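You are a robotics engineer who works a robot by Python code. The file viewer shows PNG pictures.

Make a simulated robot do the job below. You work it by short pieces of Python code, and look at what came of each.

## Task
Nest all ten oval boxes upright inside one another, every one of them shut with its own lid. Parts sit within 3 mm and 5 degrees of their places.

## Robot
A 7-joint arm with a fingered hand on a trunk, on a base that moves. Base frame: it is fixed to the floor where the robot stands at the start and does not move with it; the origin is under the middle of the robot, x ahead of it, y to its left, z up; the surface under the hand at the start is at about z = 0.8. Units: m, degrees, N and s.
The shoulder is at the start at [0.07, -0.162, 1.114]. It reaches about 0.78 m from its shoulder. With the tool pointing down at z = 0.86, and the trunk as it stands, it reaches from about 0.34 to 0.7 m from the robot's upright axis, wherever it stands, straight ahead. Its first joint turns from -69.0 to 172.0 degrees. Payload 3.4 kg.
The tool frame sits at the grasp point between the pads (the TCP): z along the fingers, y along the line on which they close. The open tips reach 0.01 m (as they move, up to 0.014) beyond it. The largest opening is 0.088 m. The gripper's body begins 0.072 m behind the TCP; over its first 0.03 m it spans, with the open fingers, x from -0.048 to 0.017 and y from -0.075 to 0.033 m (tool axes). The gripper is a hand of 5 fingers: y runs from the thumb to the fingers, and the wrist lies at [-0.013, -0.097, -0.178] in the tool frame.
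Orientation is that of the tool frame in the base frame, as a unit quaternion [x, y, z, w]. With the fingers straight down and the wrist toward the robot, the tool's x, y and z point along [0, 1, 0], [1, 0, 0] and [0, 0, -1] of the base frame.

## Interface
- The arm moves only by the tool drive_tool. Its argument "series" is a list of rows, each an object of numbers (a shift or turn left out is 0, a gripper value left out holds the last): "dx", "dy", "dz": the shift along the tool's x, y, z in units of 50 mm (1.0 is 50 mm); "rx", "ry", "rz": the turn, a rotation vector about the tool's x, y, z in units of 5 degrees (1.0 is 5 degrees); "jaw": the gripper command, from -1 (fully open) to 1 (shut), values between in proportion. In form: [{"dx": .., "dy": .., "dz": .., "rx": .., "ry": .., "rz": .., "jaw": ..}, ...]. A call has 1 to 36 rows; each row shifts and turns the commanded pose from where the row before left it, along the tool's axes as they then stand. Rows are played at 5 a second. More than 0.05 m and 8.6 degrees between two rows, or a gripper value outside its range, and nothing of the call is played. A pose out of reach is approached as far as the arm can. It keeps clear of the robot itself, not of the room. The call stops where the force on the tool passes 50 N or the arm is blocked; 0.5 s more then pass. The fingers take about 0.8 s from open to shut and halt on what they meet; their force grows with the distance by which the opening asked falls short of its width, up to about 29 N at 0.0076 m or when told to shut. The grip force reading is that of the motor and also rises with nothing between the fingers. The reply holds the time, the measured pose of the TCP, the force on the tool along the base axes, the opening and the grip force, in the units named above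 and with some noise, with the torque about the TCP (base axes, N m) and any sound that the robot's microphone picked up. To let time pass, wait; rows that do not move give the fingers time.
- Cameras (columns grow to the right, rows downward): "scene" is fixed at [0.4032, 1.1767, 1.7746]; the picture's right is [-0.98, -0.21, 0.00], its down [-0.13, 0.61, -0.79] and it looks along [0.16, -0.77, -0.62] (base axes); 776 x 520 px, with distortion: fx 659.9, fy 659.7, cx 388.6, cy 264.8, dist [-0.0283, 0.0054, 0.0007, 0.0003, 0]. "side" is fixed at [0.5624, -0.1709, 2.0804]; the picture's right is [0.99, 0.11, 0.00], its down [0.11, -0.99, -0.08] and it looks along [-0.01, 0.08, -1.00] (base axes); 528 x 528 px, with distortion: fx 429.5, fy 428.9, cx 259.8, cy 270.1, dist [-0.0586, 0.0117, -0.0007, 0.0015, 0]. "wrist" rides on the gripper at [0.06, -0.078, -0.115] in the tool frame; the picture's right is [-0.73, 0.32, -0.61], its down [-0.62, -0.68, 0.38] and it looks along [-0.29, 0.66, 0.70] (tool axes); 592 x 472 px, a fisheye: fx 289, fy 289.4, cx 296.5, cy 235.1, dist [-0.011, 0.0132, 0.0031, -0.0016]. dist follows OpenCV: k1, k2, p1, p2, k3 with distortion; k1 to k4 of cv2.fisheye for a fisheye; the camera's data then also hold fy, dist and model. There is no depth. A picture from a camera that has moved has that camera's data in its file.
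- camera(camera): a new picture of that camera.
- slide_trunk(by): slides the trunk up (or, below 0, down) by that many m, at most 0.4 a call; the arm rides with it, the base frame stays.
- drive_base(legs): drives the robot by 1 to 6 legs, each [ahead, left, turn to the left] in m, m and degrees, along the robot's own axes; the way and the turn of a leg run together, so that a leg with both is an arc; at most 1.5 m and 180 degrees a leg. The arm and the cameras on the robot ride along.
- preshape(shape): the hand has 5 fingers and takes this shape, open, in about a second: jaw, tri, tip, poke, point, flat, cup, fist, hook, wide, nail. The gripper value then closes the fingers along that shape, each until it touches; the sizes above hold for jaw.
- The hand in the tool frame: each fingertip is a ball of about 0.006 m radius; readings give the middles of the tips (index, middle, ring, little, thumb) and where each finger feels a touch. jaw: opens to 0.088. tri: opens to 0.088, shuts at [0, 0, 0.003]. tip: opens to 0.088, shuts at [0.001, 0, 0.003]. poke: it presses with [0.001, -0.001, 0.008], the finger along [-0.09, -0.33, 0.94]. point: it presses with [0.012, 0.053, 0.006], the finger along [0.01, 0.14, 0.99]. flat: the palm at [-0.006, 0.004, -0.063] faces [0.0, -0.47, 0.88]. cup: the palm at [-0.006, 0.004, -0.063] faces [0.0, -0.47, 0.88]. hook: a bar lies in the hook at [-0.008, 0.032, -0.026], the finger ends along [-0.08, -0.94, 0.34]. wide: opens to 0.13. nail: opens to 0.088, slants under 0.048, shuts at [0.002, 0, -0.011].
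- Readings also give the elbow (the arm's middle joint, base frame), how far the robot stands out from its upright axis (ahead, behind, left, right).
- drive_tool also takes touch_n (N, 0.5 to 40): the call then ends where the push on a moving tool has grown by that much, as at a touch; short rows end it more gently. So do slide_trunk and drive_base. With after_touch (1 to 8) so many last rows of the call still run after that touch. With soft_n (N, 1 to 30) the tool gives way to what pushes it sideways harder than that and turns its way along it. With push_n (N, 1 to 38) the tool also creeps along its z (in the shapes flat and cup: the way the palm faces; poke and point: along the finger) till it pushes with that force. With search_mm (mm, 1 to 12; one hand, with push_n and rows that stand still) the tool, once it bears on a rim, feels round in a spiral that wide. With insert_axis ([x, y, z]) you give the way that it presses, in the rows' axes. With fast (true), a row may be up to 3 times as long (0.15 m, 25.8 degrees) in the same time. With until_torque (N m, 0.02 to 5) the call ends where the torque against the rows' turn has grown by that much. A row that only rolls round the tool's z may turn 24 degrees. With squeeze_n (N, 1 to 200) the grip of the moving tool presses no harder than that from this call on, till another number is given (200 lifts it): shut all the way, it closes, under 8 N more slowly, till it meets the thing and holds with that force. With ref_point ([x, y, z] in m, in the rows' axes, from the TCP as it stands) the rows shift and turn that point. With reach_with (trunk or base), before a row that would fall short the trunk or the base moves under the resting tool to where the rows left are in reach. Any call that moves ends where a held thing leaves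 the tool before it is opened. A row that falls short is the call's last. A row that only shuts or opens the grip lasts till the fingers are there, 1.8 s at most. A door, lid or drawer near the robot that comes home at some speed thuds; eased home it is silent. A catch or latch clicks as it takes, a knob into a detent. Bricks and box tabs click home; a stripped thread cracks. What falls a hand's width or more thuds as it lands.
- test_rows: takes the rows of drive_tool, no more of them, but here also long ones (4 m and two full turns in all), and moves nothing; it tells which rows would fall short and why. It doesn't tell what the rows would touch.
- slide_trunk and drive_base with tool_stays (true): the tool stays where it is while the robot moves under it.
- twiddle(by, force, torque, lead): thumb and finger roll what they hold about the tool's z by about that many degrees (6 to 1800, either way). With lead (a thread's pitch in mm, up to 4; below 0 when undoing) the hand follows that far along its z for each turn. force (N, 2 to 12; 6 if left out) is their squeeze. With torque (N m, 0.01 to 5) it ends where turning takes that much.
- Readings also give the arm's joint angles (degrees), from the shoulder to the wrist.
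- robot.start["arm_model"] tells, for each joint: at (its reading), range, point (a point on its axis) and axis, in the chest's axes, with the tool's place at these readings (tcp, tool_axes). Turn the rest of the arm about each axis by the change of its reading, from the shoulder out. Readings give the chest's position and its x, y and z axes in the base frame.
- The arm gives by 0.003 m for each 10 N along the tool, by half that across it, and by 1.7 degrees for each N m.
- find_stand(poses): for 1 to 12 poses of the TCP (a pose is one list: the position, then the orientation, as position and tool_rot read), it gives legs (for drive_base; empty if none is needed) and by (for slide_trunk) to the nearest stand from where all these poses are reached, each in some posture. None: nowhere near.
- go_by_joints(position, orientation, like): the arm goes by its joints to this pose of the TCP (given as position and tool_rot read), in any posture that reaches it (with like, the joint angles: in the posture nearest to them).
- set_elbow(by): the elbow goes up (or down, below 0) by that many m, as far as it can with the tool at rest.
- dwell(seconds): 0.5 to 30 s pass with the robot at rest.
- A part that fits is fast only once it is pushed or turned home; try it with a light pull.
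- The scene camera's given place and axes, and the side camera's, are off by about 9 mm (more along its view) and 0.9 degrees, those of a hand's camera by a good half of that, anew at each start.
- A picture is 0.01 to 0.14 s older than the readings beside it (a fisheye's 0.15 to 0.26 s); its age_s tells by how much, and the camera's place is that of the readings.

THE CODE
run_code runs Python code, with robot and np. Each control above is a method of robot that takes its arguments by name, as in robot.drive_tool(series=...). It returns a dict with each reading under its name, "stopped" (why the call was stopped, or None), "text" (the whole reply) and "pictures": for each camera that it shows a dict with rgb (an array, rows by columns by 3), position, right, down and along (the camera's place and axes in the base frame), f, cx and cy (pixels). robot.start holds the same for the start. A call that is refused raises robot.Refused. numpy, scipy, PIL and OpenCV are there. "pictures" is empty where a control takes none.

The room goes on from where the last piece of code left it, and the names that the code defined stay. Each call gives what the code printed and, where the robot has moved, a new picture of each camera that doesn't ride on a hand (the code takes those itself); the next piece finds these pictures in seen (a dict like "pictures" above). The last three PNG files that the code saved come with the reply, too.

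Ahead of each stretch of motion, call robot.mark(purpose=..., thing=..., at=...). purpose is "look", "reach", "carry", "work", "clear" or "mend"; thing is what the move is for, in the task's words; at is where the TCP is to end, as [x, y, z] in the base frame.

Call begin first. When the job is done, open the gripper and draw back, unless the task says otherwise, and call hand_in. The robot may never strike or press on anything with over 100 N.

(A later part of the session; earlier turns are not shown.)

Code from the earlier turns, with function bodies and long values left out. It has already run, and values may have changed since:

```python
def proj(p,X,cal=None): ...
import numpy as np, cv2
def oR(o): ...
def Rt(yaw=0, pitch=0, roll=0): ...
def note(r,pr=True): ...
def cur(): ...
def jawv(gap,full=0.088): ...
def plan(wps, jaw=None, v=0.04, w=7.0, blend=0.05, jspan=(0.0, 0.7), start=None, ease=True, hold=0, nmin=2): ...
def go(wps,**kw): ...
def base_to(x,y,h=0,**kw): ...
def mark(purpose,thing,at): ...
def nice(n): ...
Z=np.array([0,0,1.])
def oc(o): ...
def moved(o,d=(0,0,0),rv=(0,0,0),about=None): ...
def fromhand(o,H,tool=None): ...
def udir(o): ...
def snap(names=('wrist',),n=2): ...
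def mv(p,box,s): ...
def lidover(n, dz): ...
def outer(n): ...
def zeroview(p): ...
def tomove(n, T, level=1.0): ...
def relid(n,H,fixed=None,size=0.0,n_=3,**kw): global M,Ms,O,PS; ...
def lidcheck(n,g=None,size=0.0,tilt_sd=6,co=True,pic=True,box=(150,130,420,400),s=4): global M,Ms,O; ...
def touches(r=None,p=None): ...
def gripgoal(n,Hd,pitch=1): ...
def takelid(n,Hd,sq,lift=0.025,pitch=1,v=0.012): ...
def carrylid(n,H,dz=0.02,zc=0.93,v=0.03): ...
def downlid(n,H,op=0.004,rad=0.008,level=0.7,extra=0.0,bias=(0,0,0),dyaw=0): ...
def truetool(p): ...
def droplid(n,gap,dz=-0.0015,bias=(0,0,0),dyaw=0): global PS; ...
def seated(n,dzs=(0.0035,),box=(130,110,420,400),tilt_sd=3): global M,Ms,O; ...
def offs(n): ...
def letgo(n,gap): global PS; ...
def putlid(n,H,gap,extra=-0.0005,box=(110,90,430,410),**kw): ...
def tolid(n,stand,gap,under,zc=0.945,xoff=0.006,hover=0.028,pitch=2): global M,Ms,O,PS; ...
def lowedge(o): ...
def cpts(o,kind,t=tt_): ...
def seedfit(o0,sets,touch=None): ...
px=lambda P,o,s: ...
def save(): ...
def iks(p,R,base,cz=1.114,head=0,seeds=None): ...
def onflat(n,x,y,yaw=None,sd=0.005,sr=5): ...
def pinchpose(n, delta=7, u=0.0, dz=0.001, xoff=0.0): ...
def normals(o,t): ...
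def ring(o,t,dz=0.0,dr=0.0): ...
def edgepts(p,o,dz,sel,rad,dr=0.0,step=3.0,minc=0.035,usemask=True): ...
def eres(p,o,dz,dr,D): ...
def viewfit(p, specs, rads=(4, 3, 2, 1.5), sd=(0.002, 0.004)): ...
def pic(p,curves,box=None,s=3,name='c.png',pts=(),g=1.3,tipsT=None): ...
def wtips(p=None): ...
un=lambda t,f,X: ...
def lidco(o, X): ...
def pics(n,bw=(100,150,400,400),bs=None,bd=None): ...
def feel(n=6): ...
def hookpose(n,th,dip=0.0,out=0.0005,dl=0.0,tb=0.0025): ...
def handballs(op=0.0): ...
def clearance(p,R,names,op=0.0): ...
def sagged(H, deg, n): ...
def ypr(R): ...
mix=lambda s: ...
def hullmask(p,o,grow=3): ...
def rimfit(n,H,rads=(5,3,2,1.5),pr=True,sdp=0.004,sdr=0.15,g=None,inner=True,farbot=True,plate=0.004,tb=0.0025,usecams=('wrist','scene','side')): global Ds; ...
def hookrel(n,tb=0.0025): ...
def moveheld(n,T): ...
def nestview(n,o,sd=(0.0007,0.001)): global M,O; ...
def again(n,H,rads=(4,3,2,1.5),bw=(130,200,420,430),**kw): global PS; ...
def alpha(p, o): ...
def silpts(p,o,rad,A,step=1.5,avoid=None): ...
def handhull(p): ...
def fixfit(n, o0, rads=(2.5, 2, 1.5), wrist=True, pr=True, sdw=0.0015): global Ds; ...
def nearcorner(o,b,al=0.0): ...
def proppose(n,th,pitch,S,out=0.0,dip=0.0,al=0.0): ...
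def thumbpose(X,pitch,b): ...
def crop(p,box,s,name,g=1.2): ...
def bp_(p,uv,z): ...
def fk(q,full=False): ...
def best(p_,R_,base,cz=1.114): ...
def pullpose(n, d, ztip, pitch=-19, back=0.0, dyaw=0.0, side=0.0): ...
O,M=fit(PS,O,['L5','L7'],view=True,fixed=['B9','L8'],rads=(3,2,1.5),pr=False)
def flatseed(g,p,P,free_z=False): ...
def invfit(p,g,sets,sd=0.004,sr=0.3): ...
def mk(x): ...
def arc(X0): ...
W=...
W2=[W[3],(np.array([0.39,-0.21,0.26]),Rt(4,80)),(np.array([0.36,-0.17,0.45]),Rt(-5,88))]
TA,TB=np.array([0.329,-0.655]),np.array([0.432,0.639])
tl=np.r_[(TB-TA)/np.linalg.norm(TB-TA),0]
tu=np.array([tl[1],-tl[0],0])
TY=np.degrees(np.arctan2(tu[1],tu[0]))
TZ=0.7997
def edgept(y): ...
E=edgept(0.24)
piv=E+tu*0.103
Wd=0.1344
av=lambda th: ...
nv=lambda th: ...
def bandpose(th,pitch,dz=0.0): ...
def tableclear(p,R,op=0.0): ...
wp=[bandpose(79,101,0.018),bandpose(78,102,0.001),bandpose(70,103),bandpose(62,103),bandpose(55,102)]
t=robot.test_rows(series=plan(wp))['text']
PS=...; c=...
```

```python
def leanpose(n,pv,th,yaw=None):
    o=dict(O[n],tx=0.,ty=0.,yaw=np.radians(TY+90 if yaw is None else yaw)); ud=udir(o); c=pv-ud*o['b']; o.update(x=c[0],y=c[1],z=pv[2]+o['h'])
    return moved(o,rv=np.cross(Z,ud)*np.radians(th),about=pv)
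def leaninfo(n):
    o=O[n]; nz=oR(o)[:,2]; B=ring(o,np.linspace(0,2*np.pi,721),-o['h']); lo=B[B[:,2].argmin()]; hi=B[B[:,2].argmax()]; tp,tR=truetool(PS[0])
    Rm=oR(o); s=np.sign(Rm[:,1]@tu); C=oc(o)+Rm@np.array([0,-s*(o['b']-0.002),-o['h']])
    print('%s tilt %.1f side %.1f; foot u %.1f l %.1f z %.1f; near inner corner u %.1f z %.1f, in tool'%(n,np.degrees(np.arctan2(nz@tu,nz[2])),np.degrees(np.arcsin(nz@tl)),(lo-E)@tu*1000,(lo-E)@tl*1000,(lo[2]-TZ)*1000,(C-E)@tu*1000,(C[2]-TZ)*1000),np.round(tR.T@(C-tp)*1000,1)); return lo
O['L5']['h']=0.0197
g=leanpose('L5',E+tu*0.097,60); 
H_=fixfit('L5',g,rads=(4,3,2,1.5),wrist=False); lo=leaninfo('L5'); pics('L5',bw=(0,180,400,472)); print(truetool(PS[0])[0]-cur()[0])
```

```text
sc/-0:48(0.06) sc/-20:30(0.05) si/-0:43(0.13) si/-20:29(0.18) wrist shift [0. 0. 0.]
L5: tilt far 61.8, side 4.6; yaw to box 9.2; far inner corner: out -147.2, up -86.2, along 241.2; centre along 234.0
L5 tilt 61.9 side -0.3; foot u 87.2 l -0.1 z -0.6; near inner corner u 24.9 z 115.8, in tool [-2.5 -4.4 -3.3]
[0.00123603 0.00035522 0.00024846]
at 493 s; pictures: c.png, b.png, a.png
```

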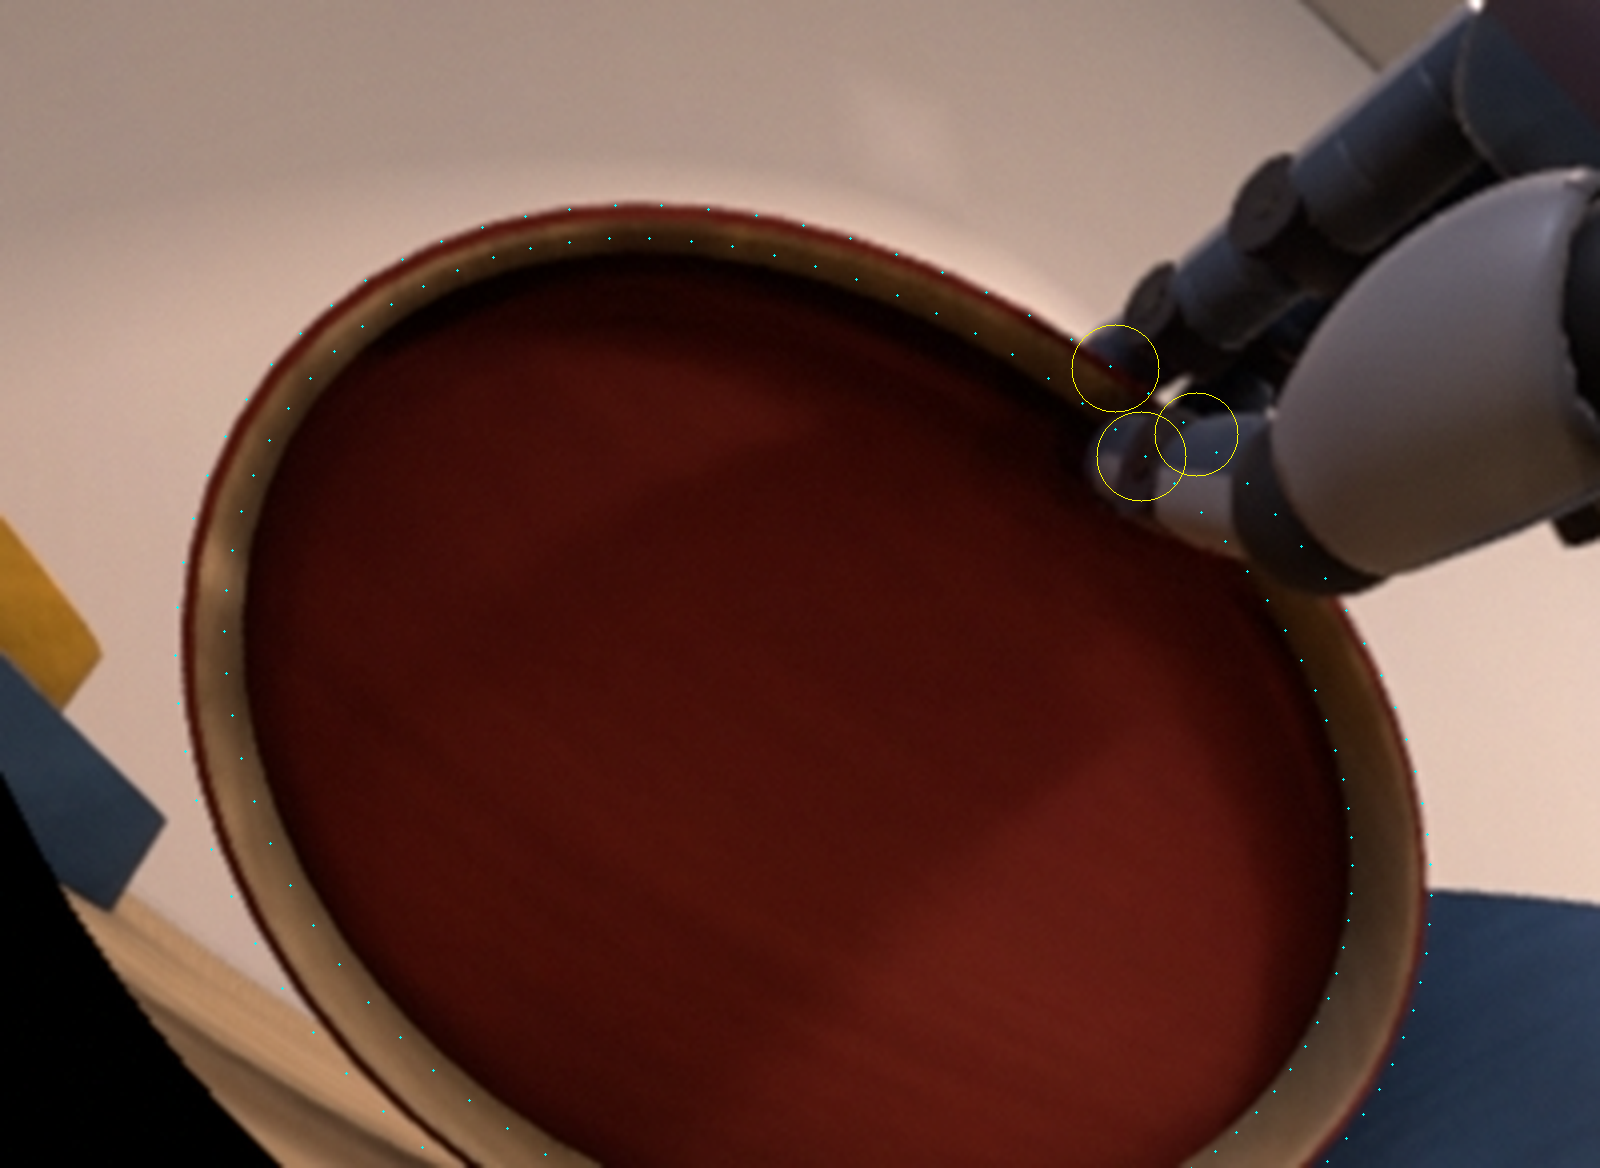

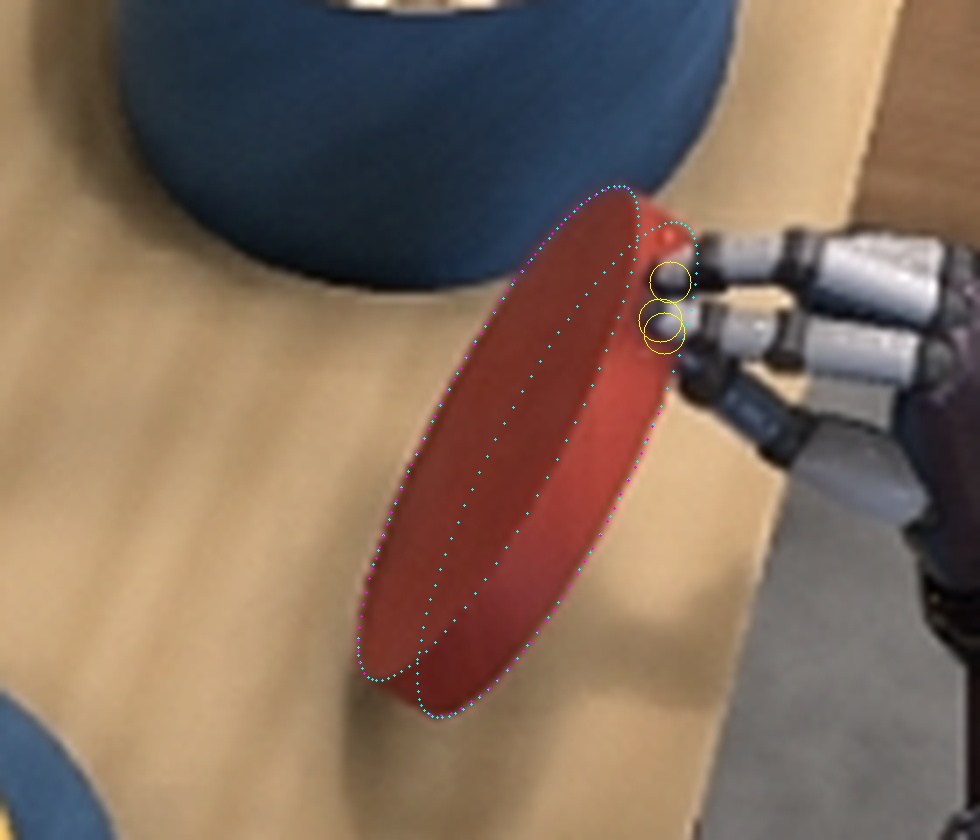

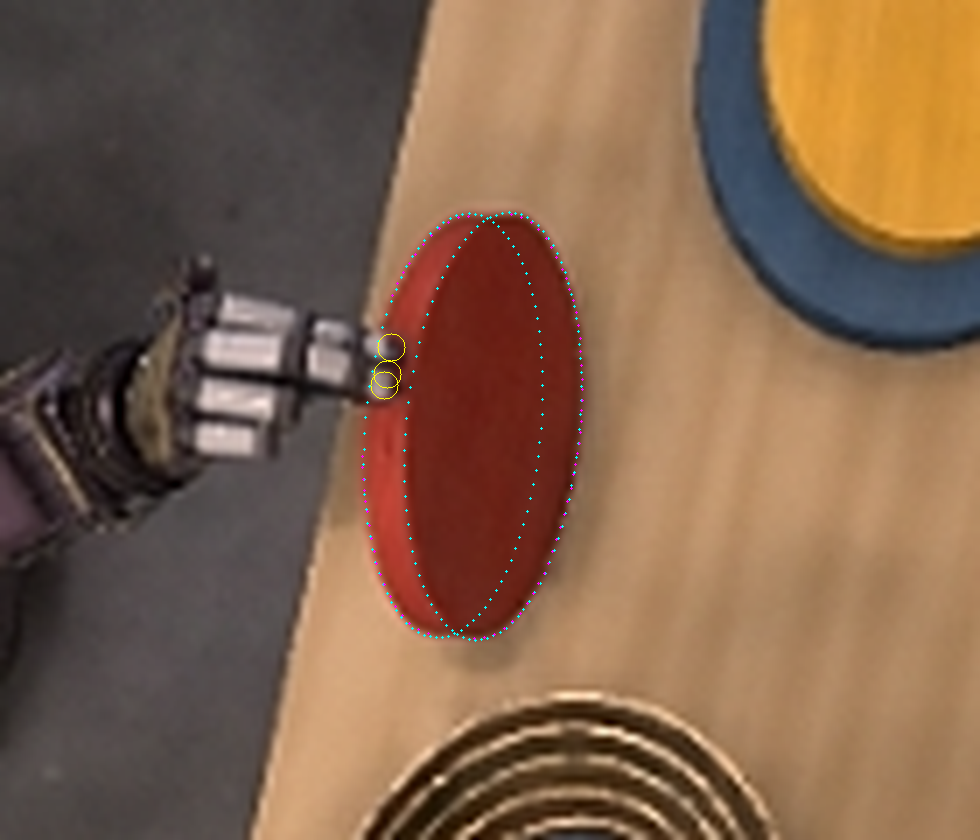

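```python
piv=E+tu*0.0872; TH=np.array([0,-0.021,0.003]); off=truetool(PS[0])[0]-cur()[0]
def restpose(th,pitch,s,nn=0.009,W_=Wd):
    R_=Rt(TY,pitch); return piv+av(th)*(W_-0.002-s)+nv(th)*nn-R_@TH-off,R_
p,R=cur(); print(p,restpose(60,102,0.020)[0])
wp=[restpose(54,101,0.021),restpose(45,97,0.022),restpose(35,92,0.024),restpose(25,87,0.025)]
for w_ in wp: print(np.round(w_[0],3),tableclear(*w_,op=0.013))
t=robot.test_rows(series=plan(wp))['text']; print(t)
if t.startswith('every row is in reach'):
    mark('mend',nice('L5'),wp[-1][0])
    r=go([(p+[0,0,0.001],R)],jaw=1,squeeze_n=3,hold=0)
    r=go([(p+[0,0,0.001],R)],jaw=jawv(0.03),jspan=(0,1),nmin=4)
    r=go(wp,v=0.007,w=3,blend=0.01,hold=2); feel(1)
    PS=snap(('wrist','scene','side'),2)
    H_=fixfit('L5',leanpose('L5',piv,25),rads=(5,4,3,2,1.5),wrist=False); lo=leaninfo('L5'); pics('L5',bw=(60,180,400,440)); print(lidco(O['L5'],wtips()[[0,1,4]]))
```

```text
[0.4262 0.239  0.9202] [0.43039866 0.23714584 0.92121016]
[0.421 0.238 0.915] (np.float64(0.057), array([-0.012, -0.055, -0.1  ]))
[0.409 0.239 0.904] (np.float64(0.0637), array([ 0.   , -0.03 , -0.034]))
[0.399 0.24  0.89 ] (np.float64(0.0569), array([ 0.   , -0.027, -0.022]))
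[0.391 0.24  0.874] (np.float64(0.0463), array([ 0.   , -0.024, -0.008]))
every row is in reach
fingertips at the last pose, as now bent (base frame): [[0.398, 0.247, 0.874], [0.397, 0.232, 0.874], [0.336, 0.223, 0.87], [0.332, 0.214, 0.87], [0.395, 0.241, 0.864]]
t 493.8 pos [0.4283, 0.2379, 0.918] yaw 174.8 pitch 78.0 roll -179.2 F [-1.1, 0.5, 1.5] T [0.03, -0.07, 0.01] gap 0.0 ff 3.4 
   q [22.1, 21.7, -37.5, 90.4, 60.6, 54.8, -50.9] chest [-0.1507, 0.3561, 1.0499] ['touch: [[0.0071, -0.0026, 0.0046], [-0.0053, -0.0002, 0.007], -, -, [-0.0002, -0.0061, 0.0004]]', "joints allow a turn about the tool's z of: [100.0, -170.0]"]
t 495.6 pos [0.4278, 0.2394, 0.919] yaw 176.1 pitch 77.4 roll 179.3 F [0.3, -0.3, 0.5] T [-0.01, 0.03, 0.0] gap 0.0329 ff 0.0 
   q [22.1, 21.3, -37.6, 90.6, 60.2, 55.3, -50.9] chest [-0.1506, 0.356, 1.05] ["joints allow a turn about the tool's z of: [100.0, -160.0]"]
t 498.1 pos [0.3889, 0.242, 0.8754] yaw -5.8 pitch 87.3 roll 1.5 F [-0.6, -1.0, -0.6] T [0.01, 0.01, 0.0] gap 0.0331 ff 0.0 
   q [9.1, 21.8, -32.6, 105.9, 74.9, 44.0, -68.0] chest [-0.1508, 0.356, 1.0494] ['mean force: [-0.16, -0.11, 0.35]', "joints allow a turn about the tool's z of: [80.0, -50.0]"]
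0 no touch [ 6.9 20.   2.6]
1 no touch [-8.4 20.7  3.8]
4 no touch [ -0.3 -26.1   3.7]
sc/-0:52(0.05) sc/-20:42(0.08) si/-0:51(0.05) si/-20:30(0.17) wrist shift [0. 0. 0.]
L5: tilt far 23.8, side 1.6; yaw to box 10.9; far inner corner: out -141.9, up -88.4, along 241.3; centre along 229.5
L5 tilt 23.8 side -0.7; foot u 93.8 l -7.4 z -1.7; near inner corner u -26.8 z 51.6, in tool [ -6.1 -25.7 -16.8]
[[13.4 14.4 49.4]
 [-1.9 15.1 50.7]
 [ 4.1 13.4  6.9]]
at 498 s; pictures: scene, side, c.png, b.png, a.png
```

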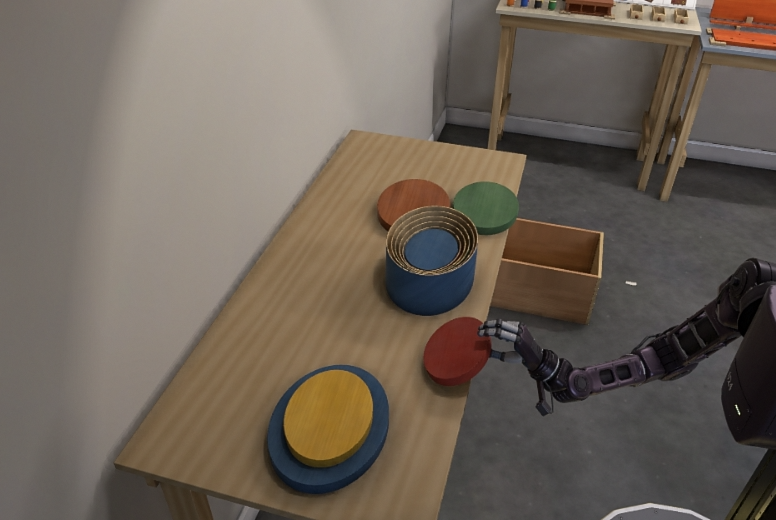

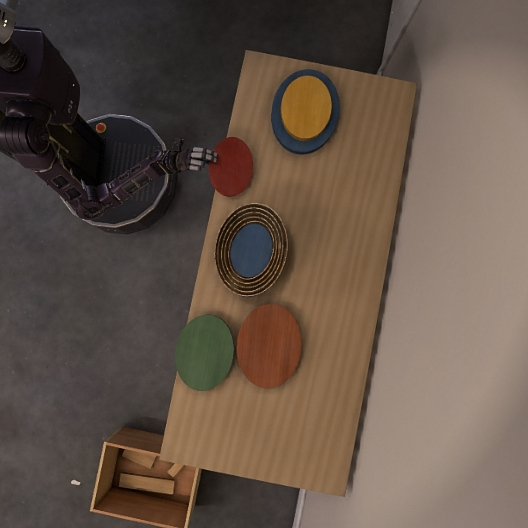

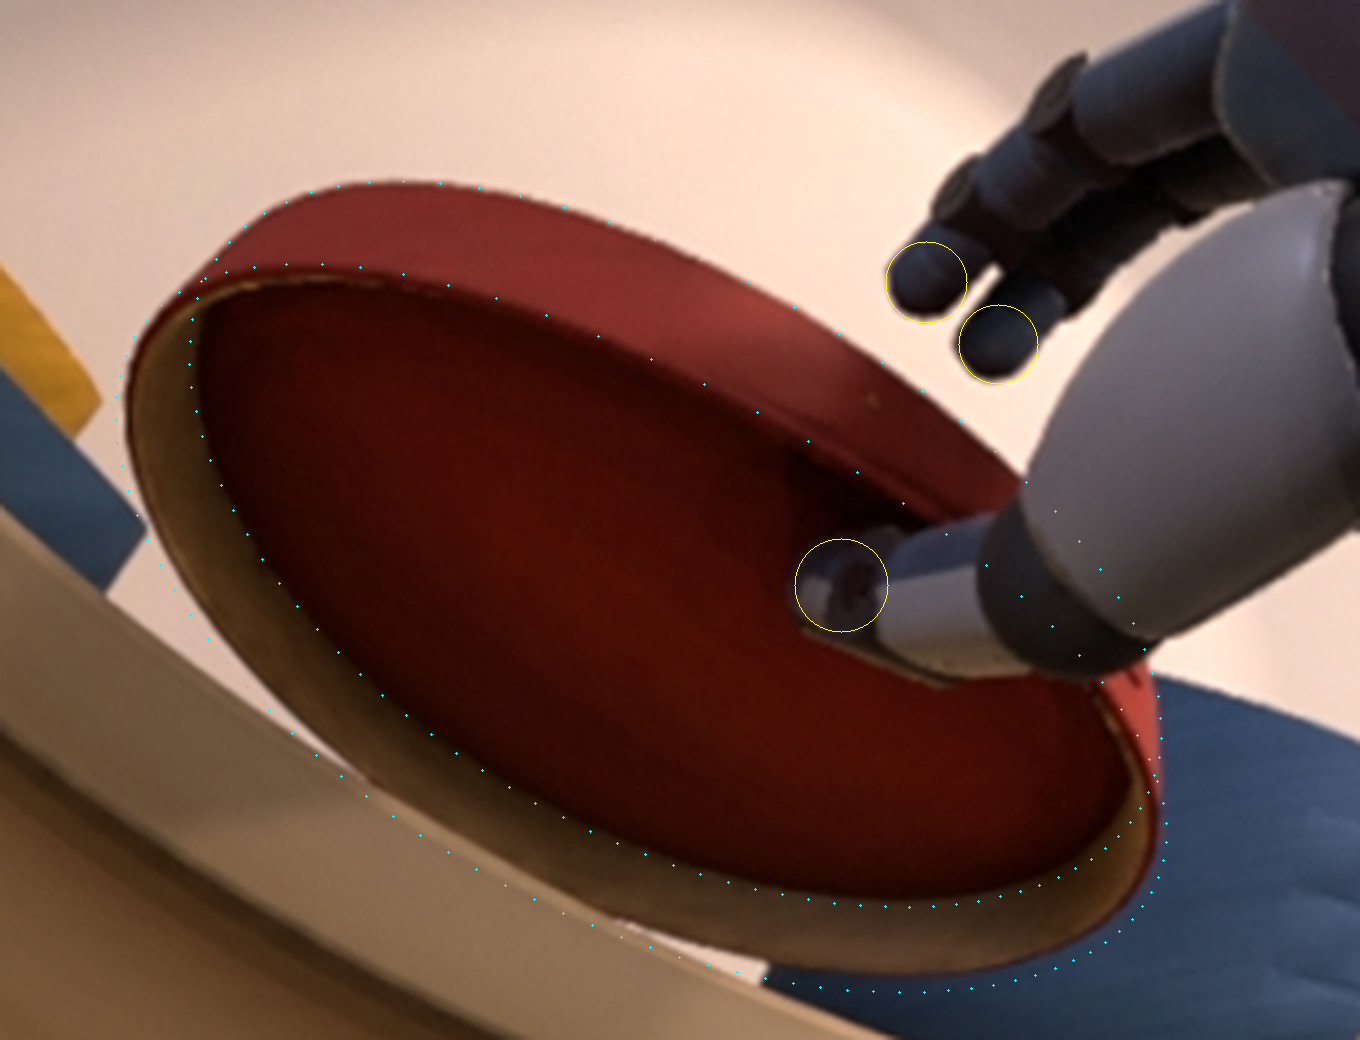

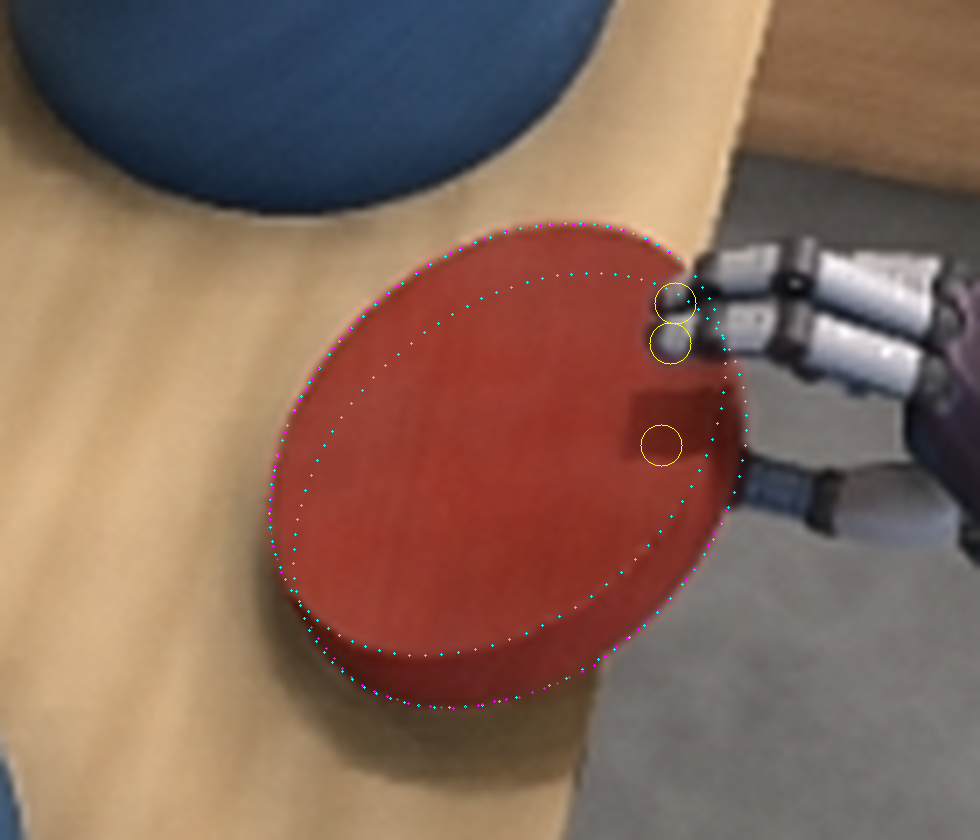

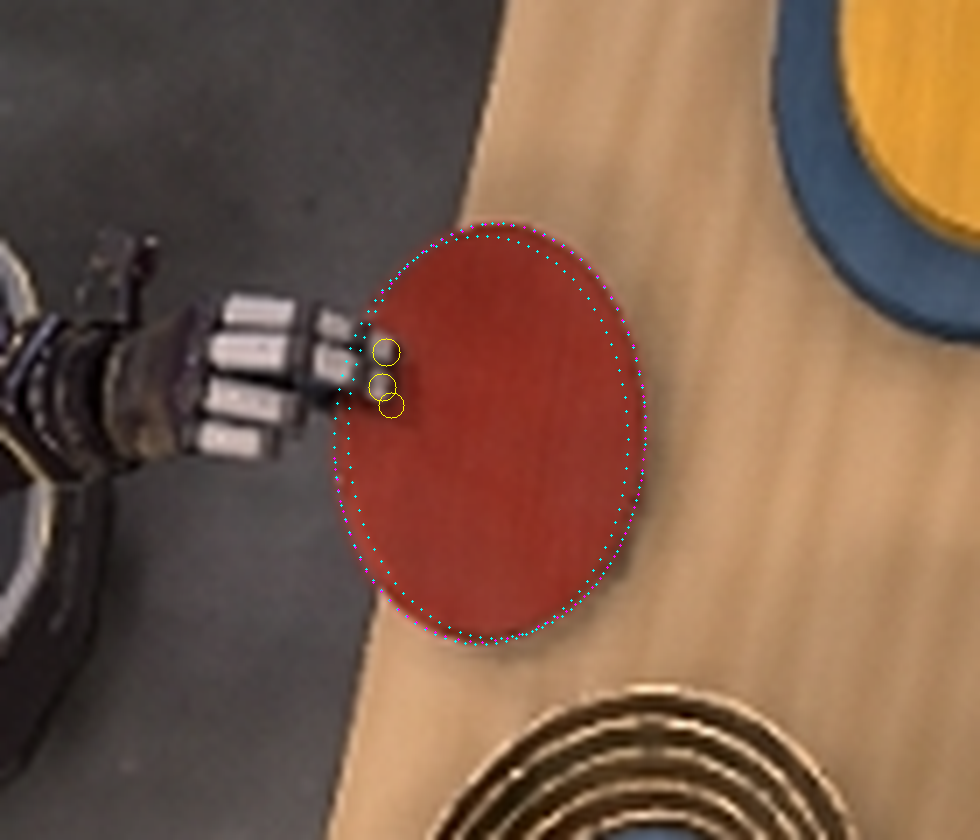

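```python
p,R=cur(); R1=Rt(0.5,87); p1=p+tu*0.011-tl*0.004-Z*0.006
mark('mend',nice('L5'),p1)
r=go([(p1,R1)],jaw=jawv(0.009),jspan=(0,1),nmin=6,v=0.003)
r=go([(p1,R1)],jaw=1,jspan=(0,0.01),squeeze_n=11,hold=3); feel(1)
PS=snap(('wrist','scene','side'),2)
H_=fixfit('L5',leanpose('L5',lo*[1,1,0]+TZ*Z,28,91),rads=(5,4,3,2,1.5),wrist=False); lo=leaninfo('L5'); pics('L5',bw=(60,160,400,420)); print(lidco(O['L5'],wtips()[[0,1,4]]))
```

```text
t 499.8 pos [0.3997, 0.2366, 0.8693] yaw -1.8 pitch 86.7 roll 2.1 F [-0.9, -0.1, -0.7] T [-0.01, 0.01, 0.0] gap 0.0144 ff 2.8 
   q [11.0, 25.3, -33.5, 103.5, 74.4, 42.2, -60.6] chest [-0.1508, 0.3559, 1.0494] ["joints allow a turn about the tool's z of: [90.0, -170.0]"]
t 500.9 pos [0.4001, 0.237, 0.869] yaw 5.9 pitch 87.1 roll -5.3 F [-0.1, -0.7, -0.1] T [-0.03, 0.0, -0.02] gap 0.0082 ff 10.7 
   q [11.3, 25.6, -33.9, 103.1, 73.6, 42.5, -59.7] chest [-0.1508, 0.356, 1.0494] ['mean force: [0.05, 0.09, 0.0]', 'touch: [[0.007, 0.0028, 0.0009], [-0.0065, 0.003, -0.0008], -, -, [-0.0001, -0.0027, 0.002]]', "joints allow a turn about the tool's z of: [90.0, -170.0]"]
index tip [5.3 7.2 2. ] contact [7.  2.8 0.9] normal toward tip side -14 deg
middle tip [-6.8  5.6  2. ] contact [-6.5  3.  -0.8] normal toward tip side -47 deg
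thumb tip [ 0.8 -5.7  1.2] contact [-0.1 -2.7  2. ] normal toward tip side 15 deg
sc/-0:54(0.05) sc/-20:38(0.08) si/-0:51(0.06) si/-20:29(0.19) wrist shift [0. 0. 0.]
L5: tilt far 27.7, side 1.7; yaw to box 11.9; far inner corner: out -136.9, up -87.8, along 241.5; centre along 228.7
L5 tilt 27.7 side -0.9; foot u 98.8 l -9.9 z -1.5; near inner corner u -17.9 z 59.8, in tool [ -3.  -11.2 -19.9]
[[ 9.4 13.4 25.3]
 [-2.8 13.6 24.6]
 [ 4.  12.4 13.5]]
at 501 s; pictures: scene, side, c.png, b.png, a.png
```

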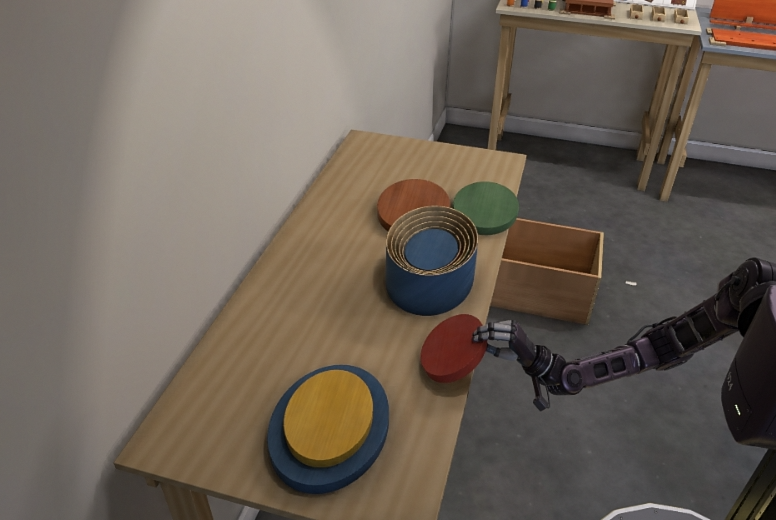

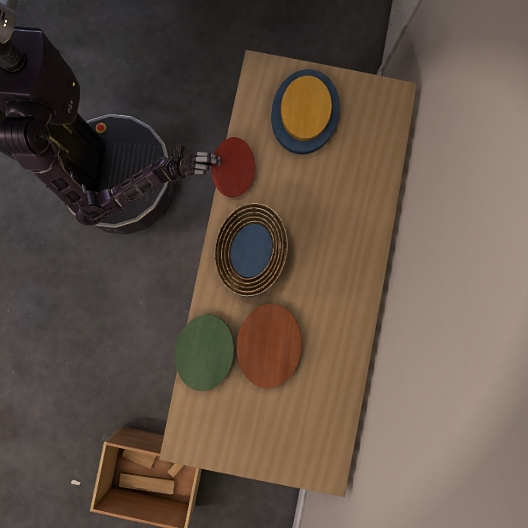

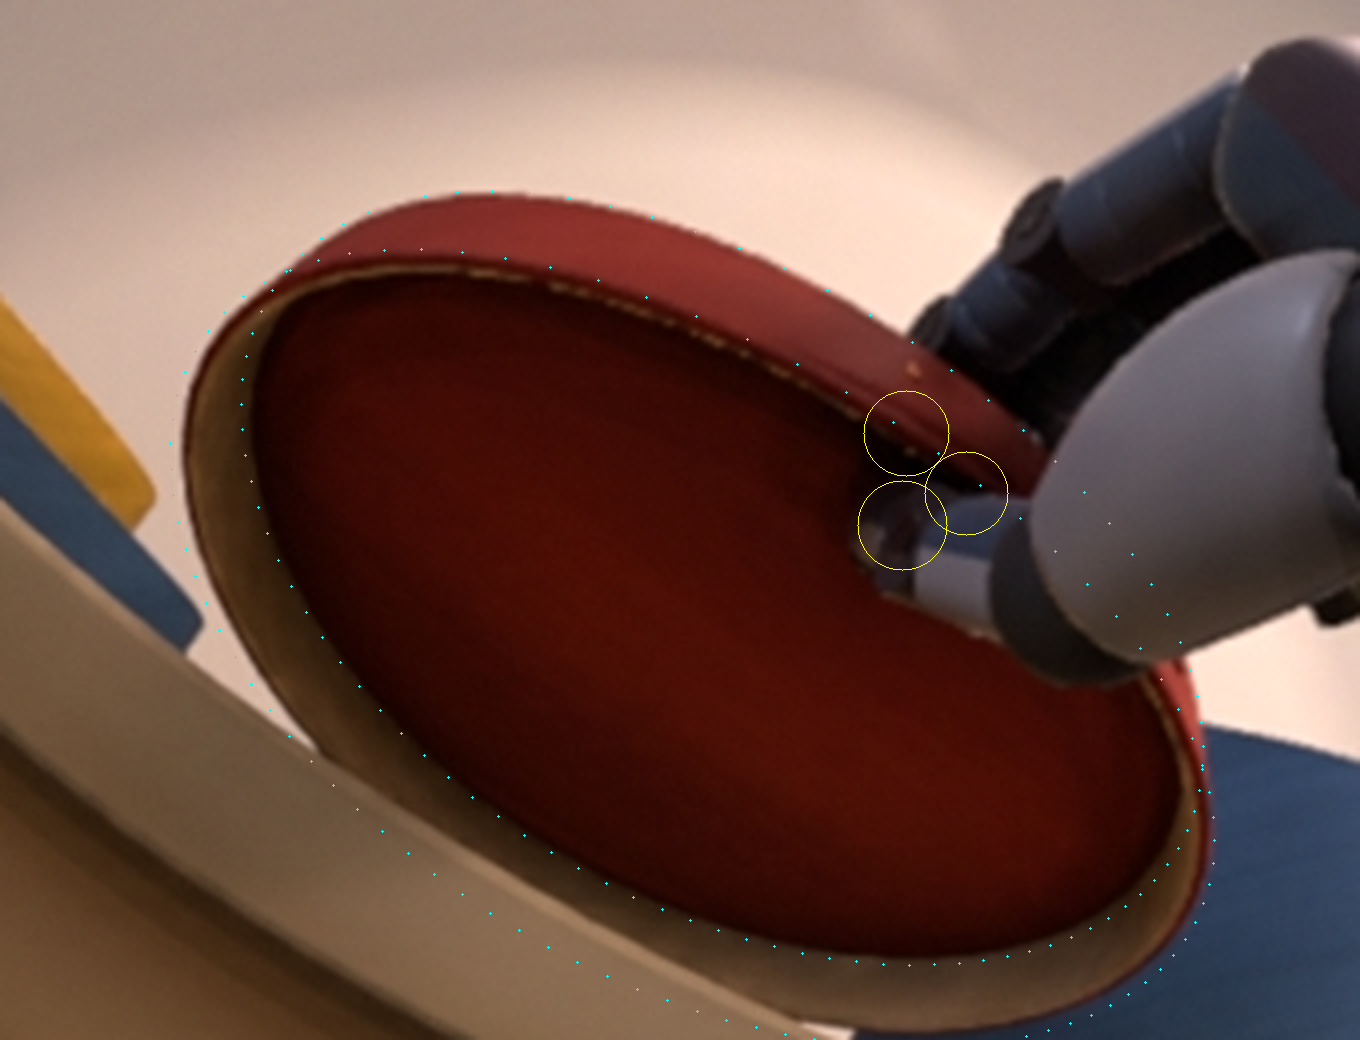

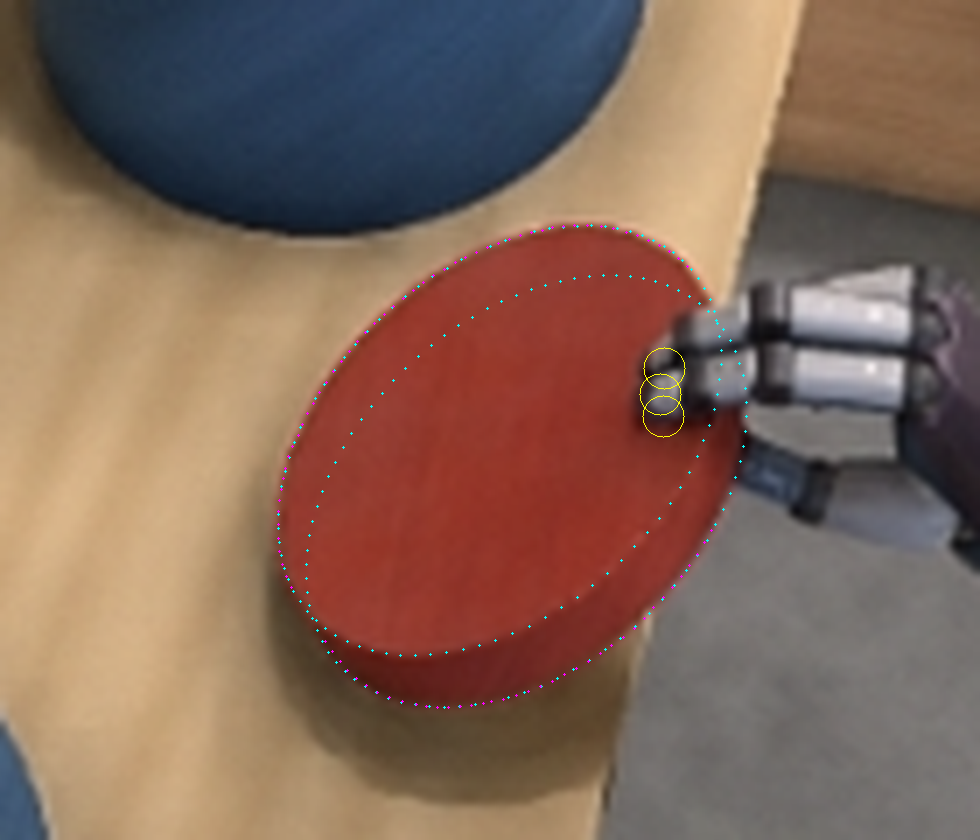

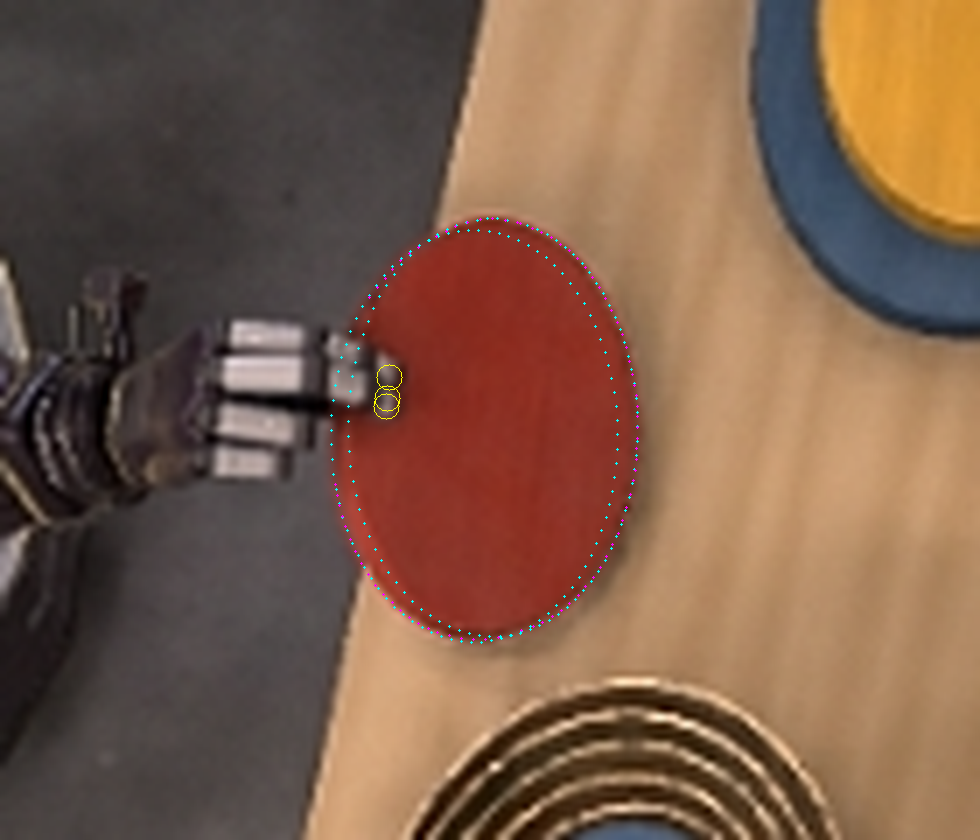

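```python
p,R=cur(); HL5=H_
pa=np.array([0.455,0.225,0.93]); R1=Rt(-3,88)
mark('carry',nice('L5'),[0.478,-0.005,0.98])
r=go([(p+[0.012,0,0.03],R),(pa,R1)],v=[0.008,0.014],w=2,blend=0.02,hold=2); feel(1)
PS=snap(('wrist','scene','side'),2)
g=fromhand(O['L5'],HL5,truetool(PS[0])); H_=fixfit('L5',g,rads=(5,4,3,2,1.5),wrist=False); lo=leaninfo('L5'); pics('L5',bw=(60,160,400,420)); print(lidco(O['L5'],wtips()[[0,1,4]]))
```

```text
t 503.4 pos [0.4548, 0.2243, 0.93] yaw -5.9 pitch 87.8 roll 2.9 F [0.5, 0.5, -0.4] T [0.01, 0.02, -0.02] gap 0.0075 ff 11.1 
   q [21.0, 21.2, -28.4, 100.6, 84.4, 35.2, -71.0] chest [-0.1499, 0.3557, 1.0474] ['mean force: [-0.01, -0.29, -0.89]', 'touch: [[0.007, 0.0031, -0.0007], [-0.0069, 0.0027, 0.0007], -, -, [-0.0006, -0.0032, 0.004]]', "joints allow a turn about the tool's z of: [70.0, -120.0]"]
index tip [5.3 7.2 2. ] contact [ 7.   3.1 -0.7] normal toward tip side -33 deg
middle tip [-6.8  5.6  2. ] contact [-6.9  2.7  0.7] normal toward tip side -24 deg
thumb tip [ 0.6 -6.8  1. ] contact [-0.6 -3.2  4. ] normal toward tip side 40 deg
sc/-0:51(0.07) sc/-20:37(0.07) si/-0:55(0.08) si/-20:31(0.31) wrist shift [0. 0. 0.]
L5: tilt far 28.8, side -1.6; yaw to box 9.9; far inner corner: out -81.0, up -27.4, along 237.2; centre along 225.6
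L5 tilt 28.6 side -4.3; foot u 152.1 l -29.6 z 57.9; near inner corner u 37.7 z 121.4, in tool [ -3.7 -10.6 -19. ]
[[10.4 12.1 24.4]
 [-1.8 12.3 24. ]
 [ 4.2 11.  11.8]]
at 503 s; pictures: scene, side, c.png, b.png, a.png
```

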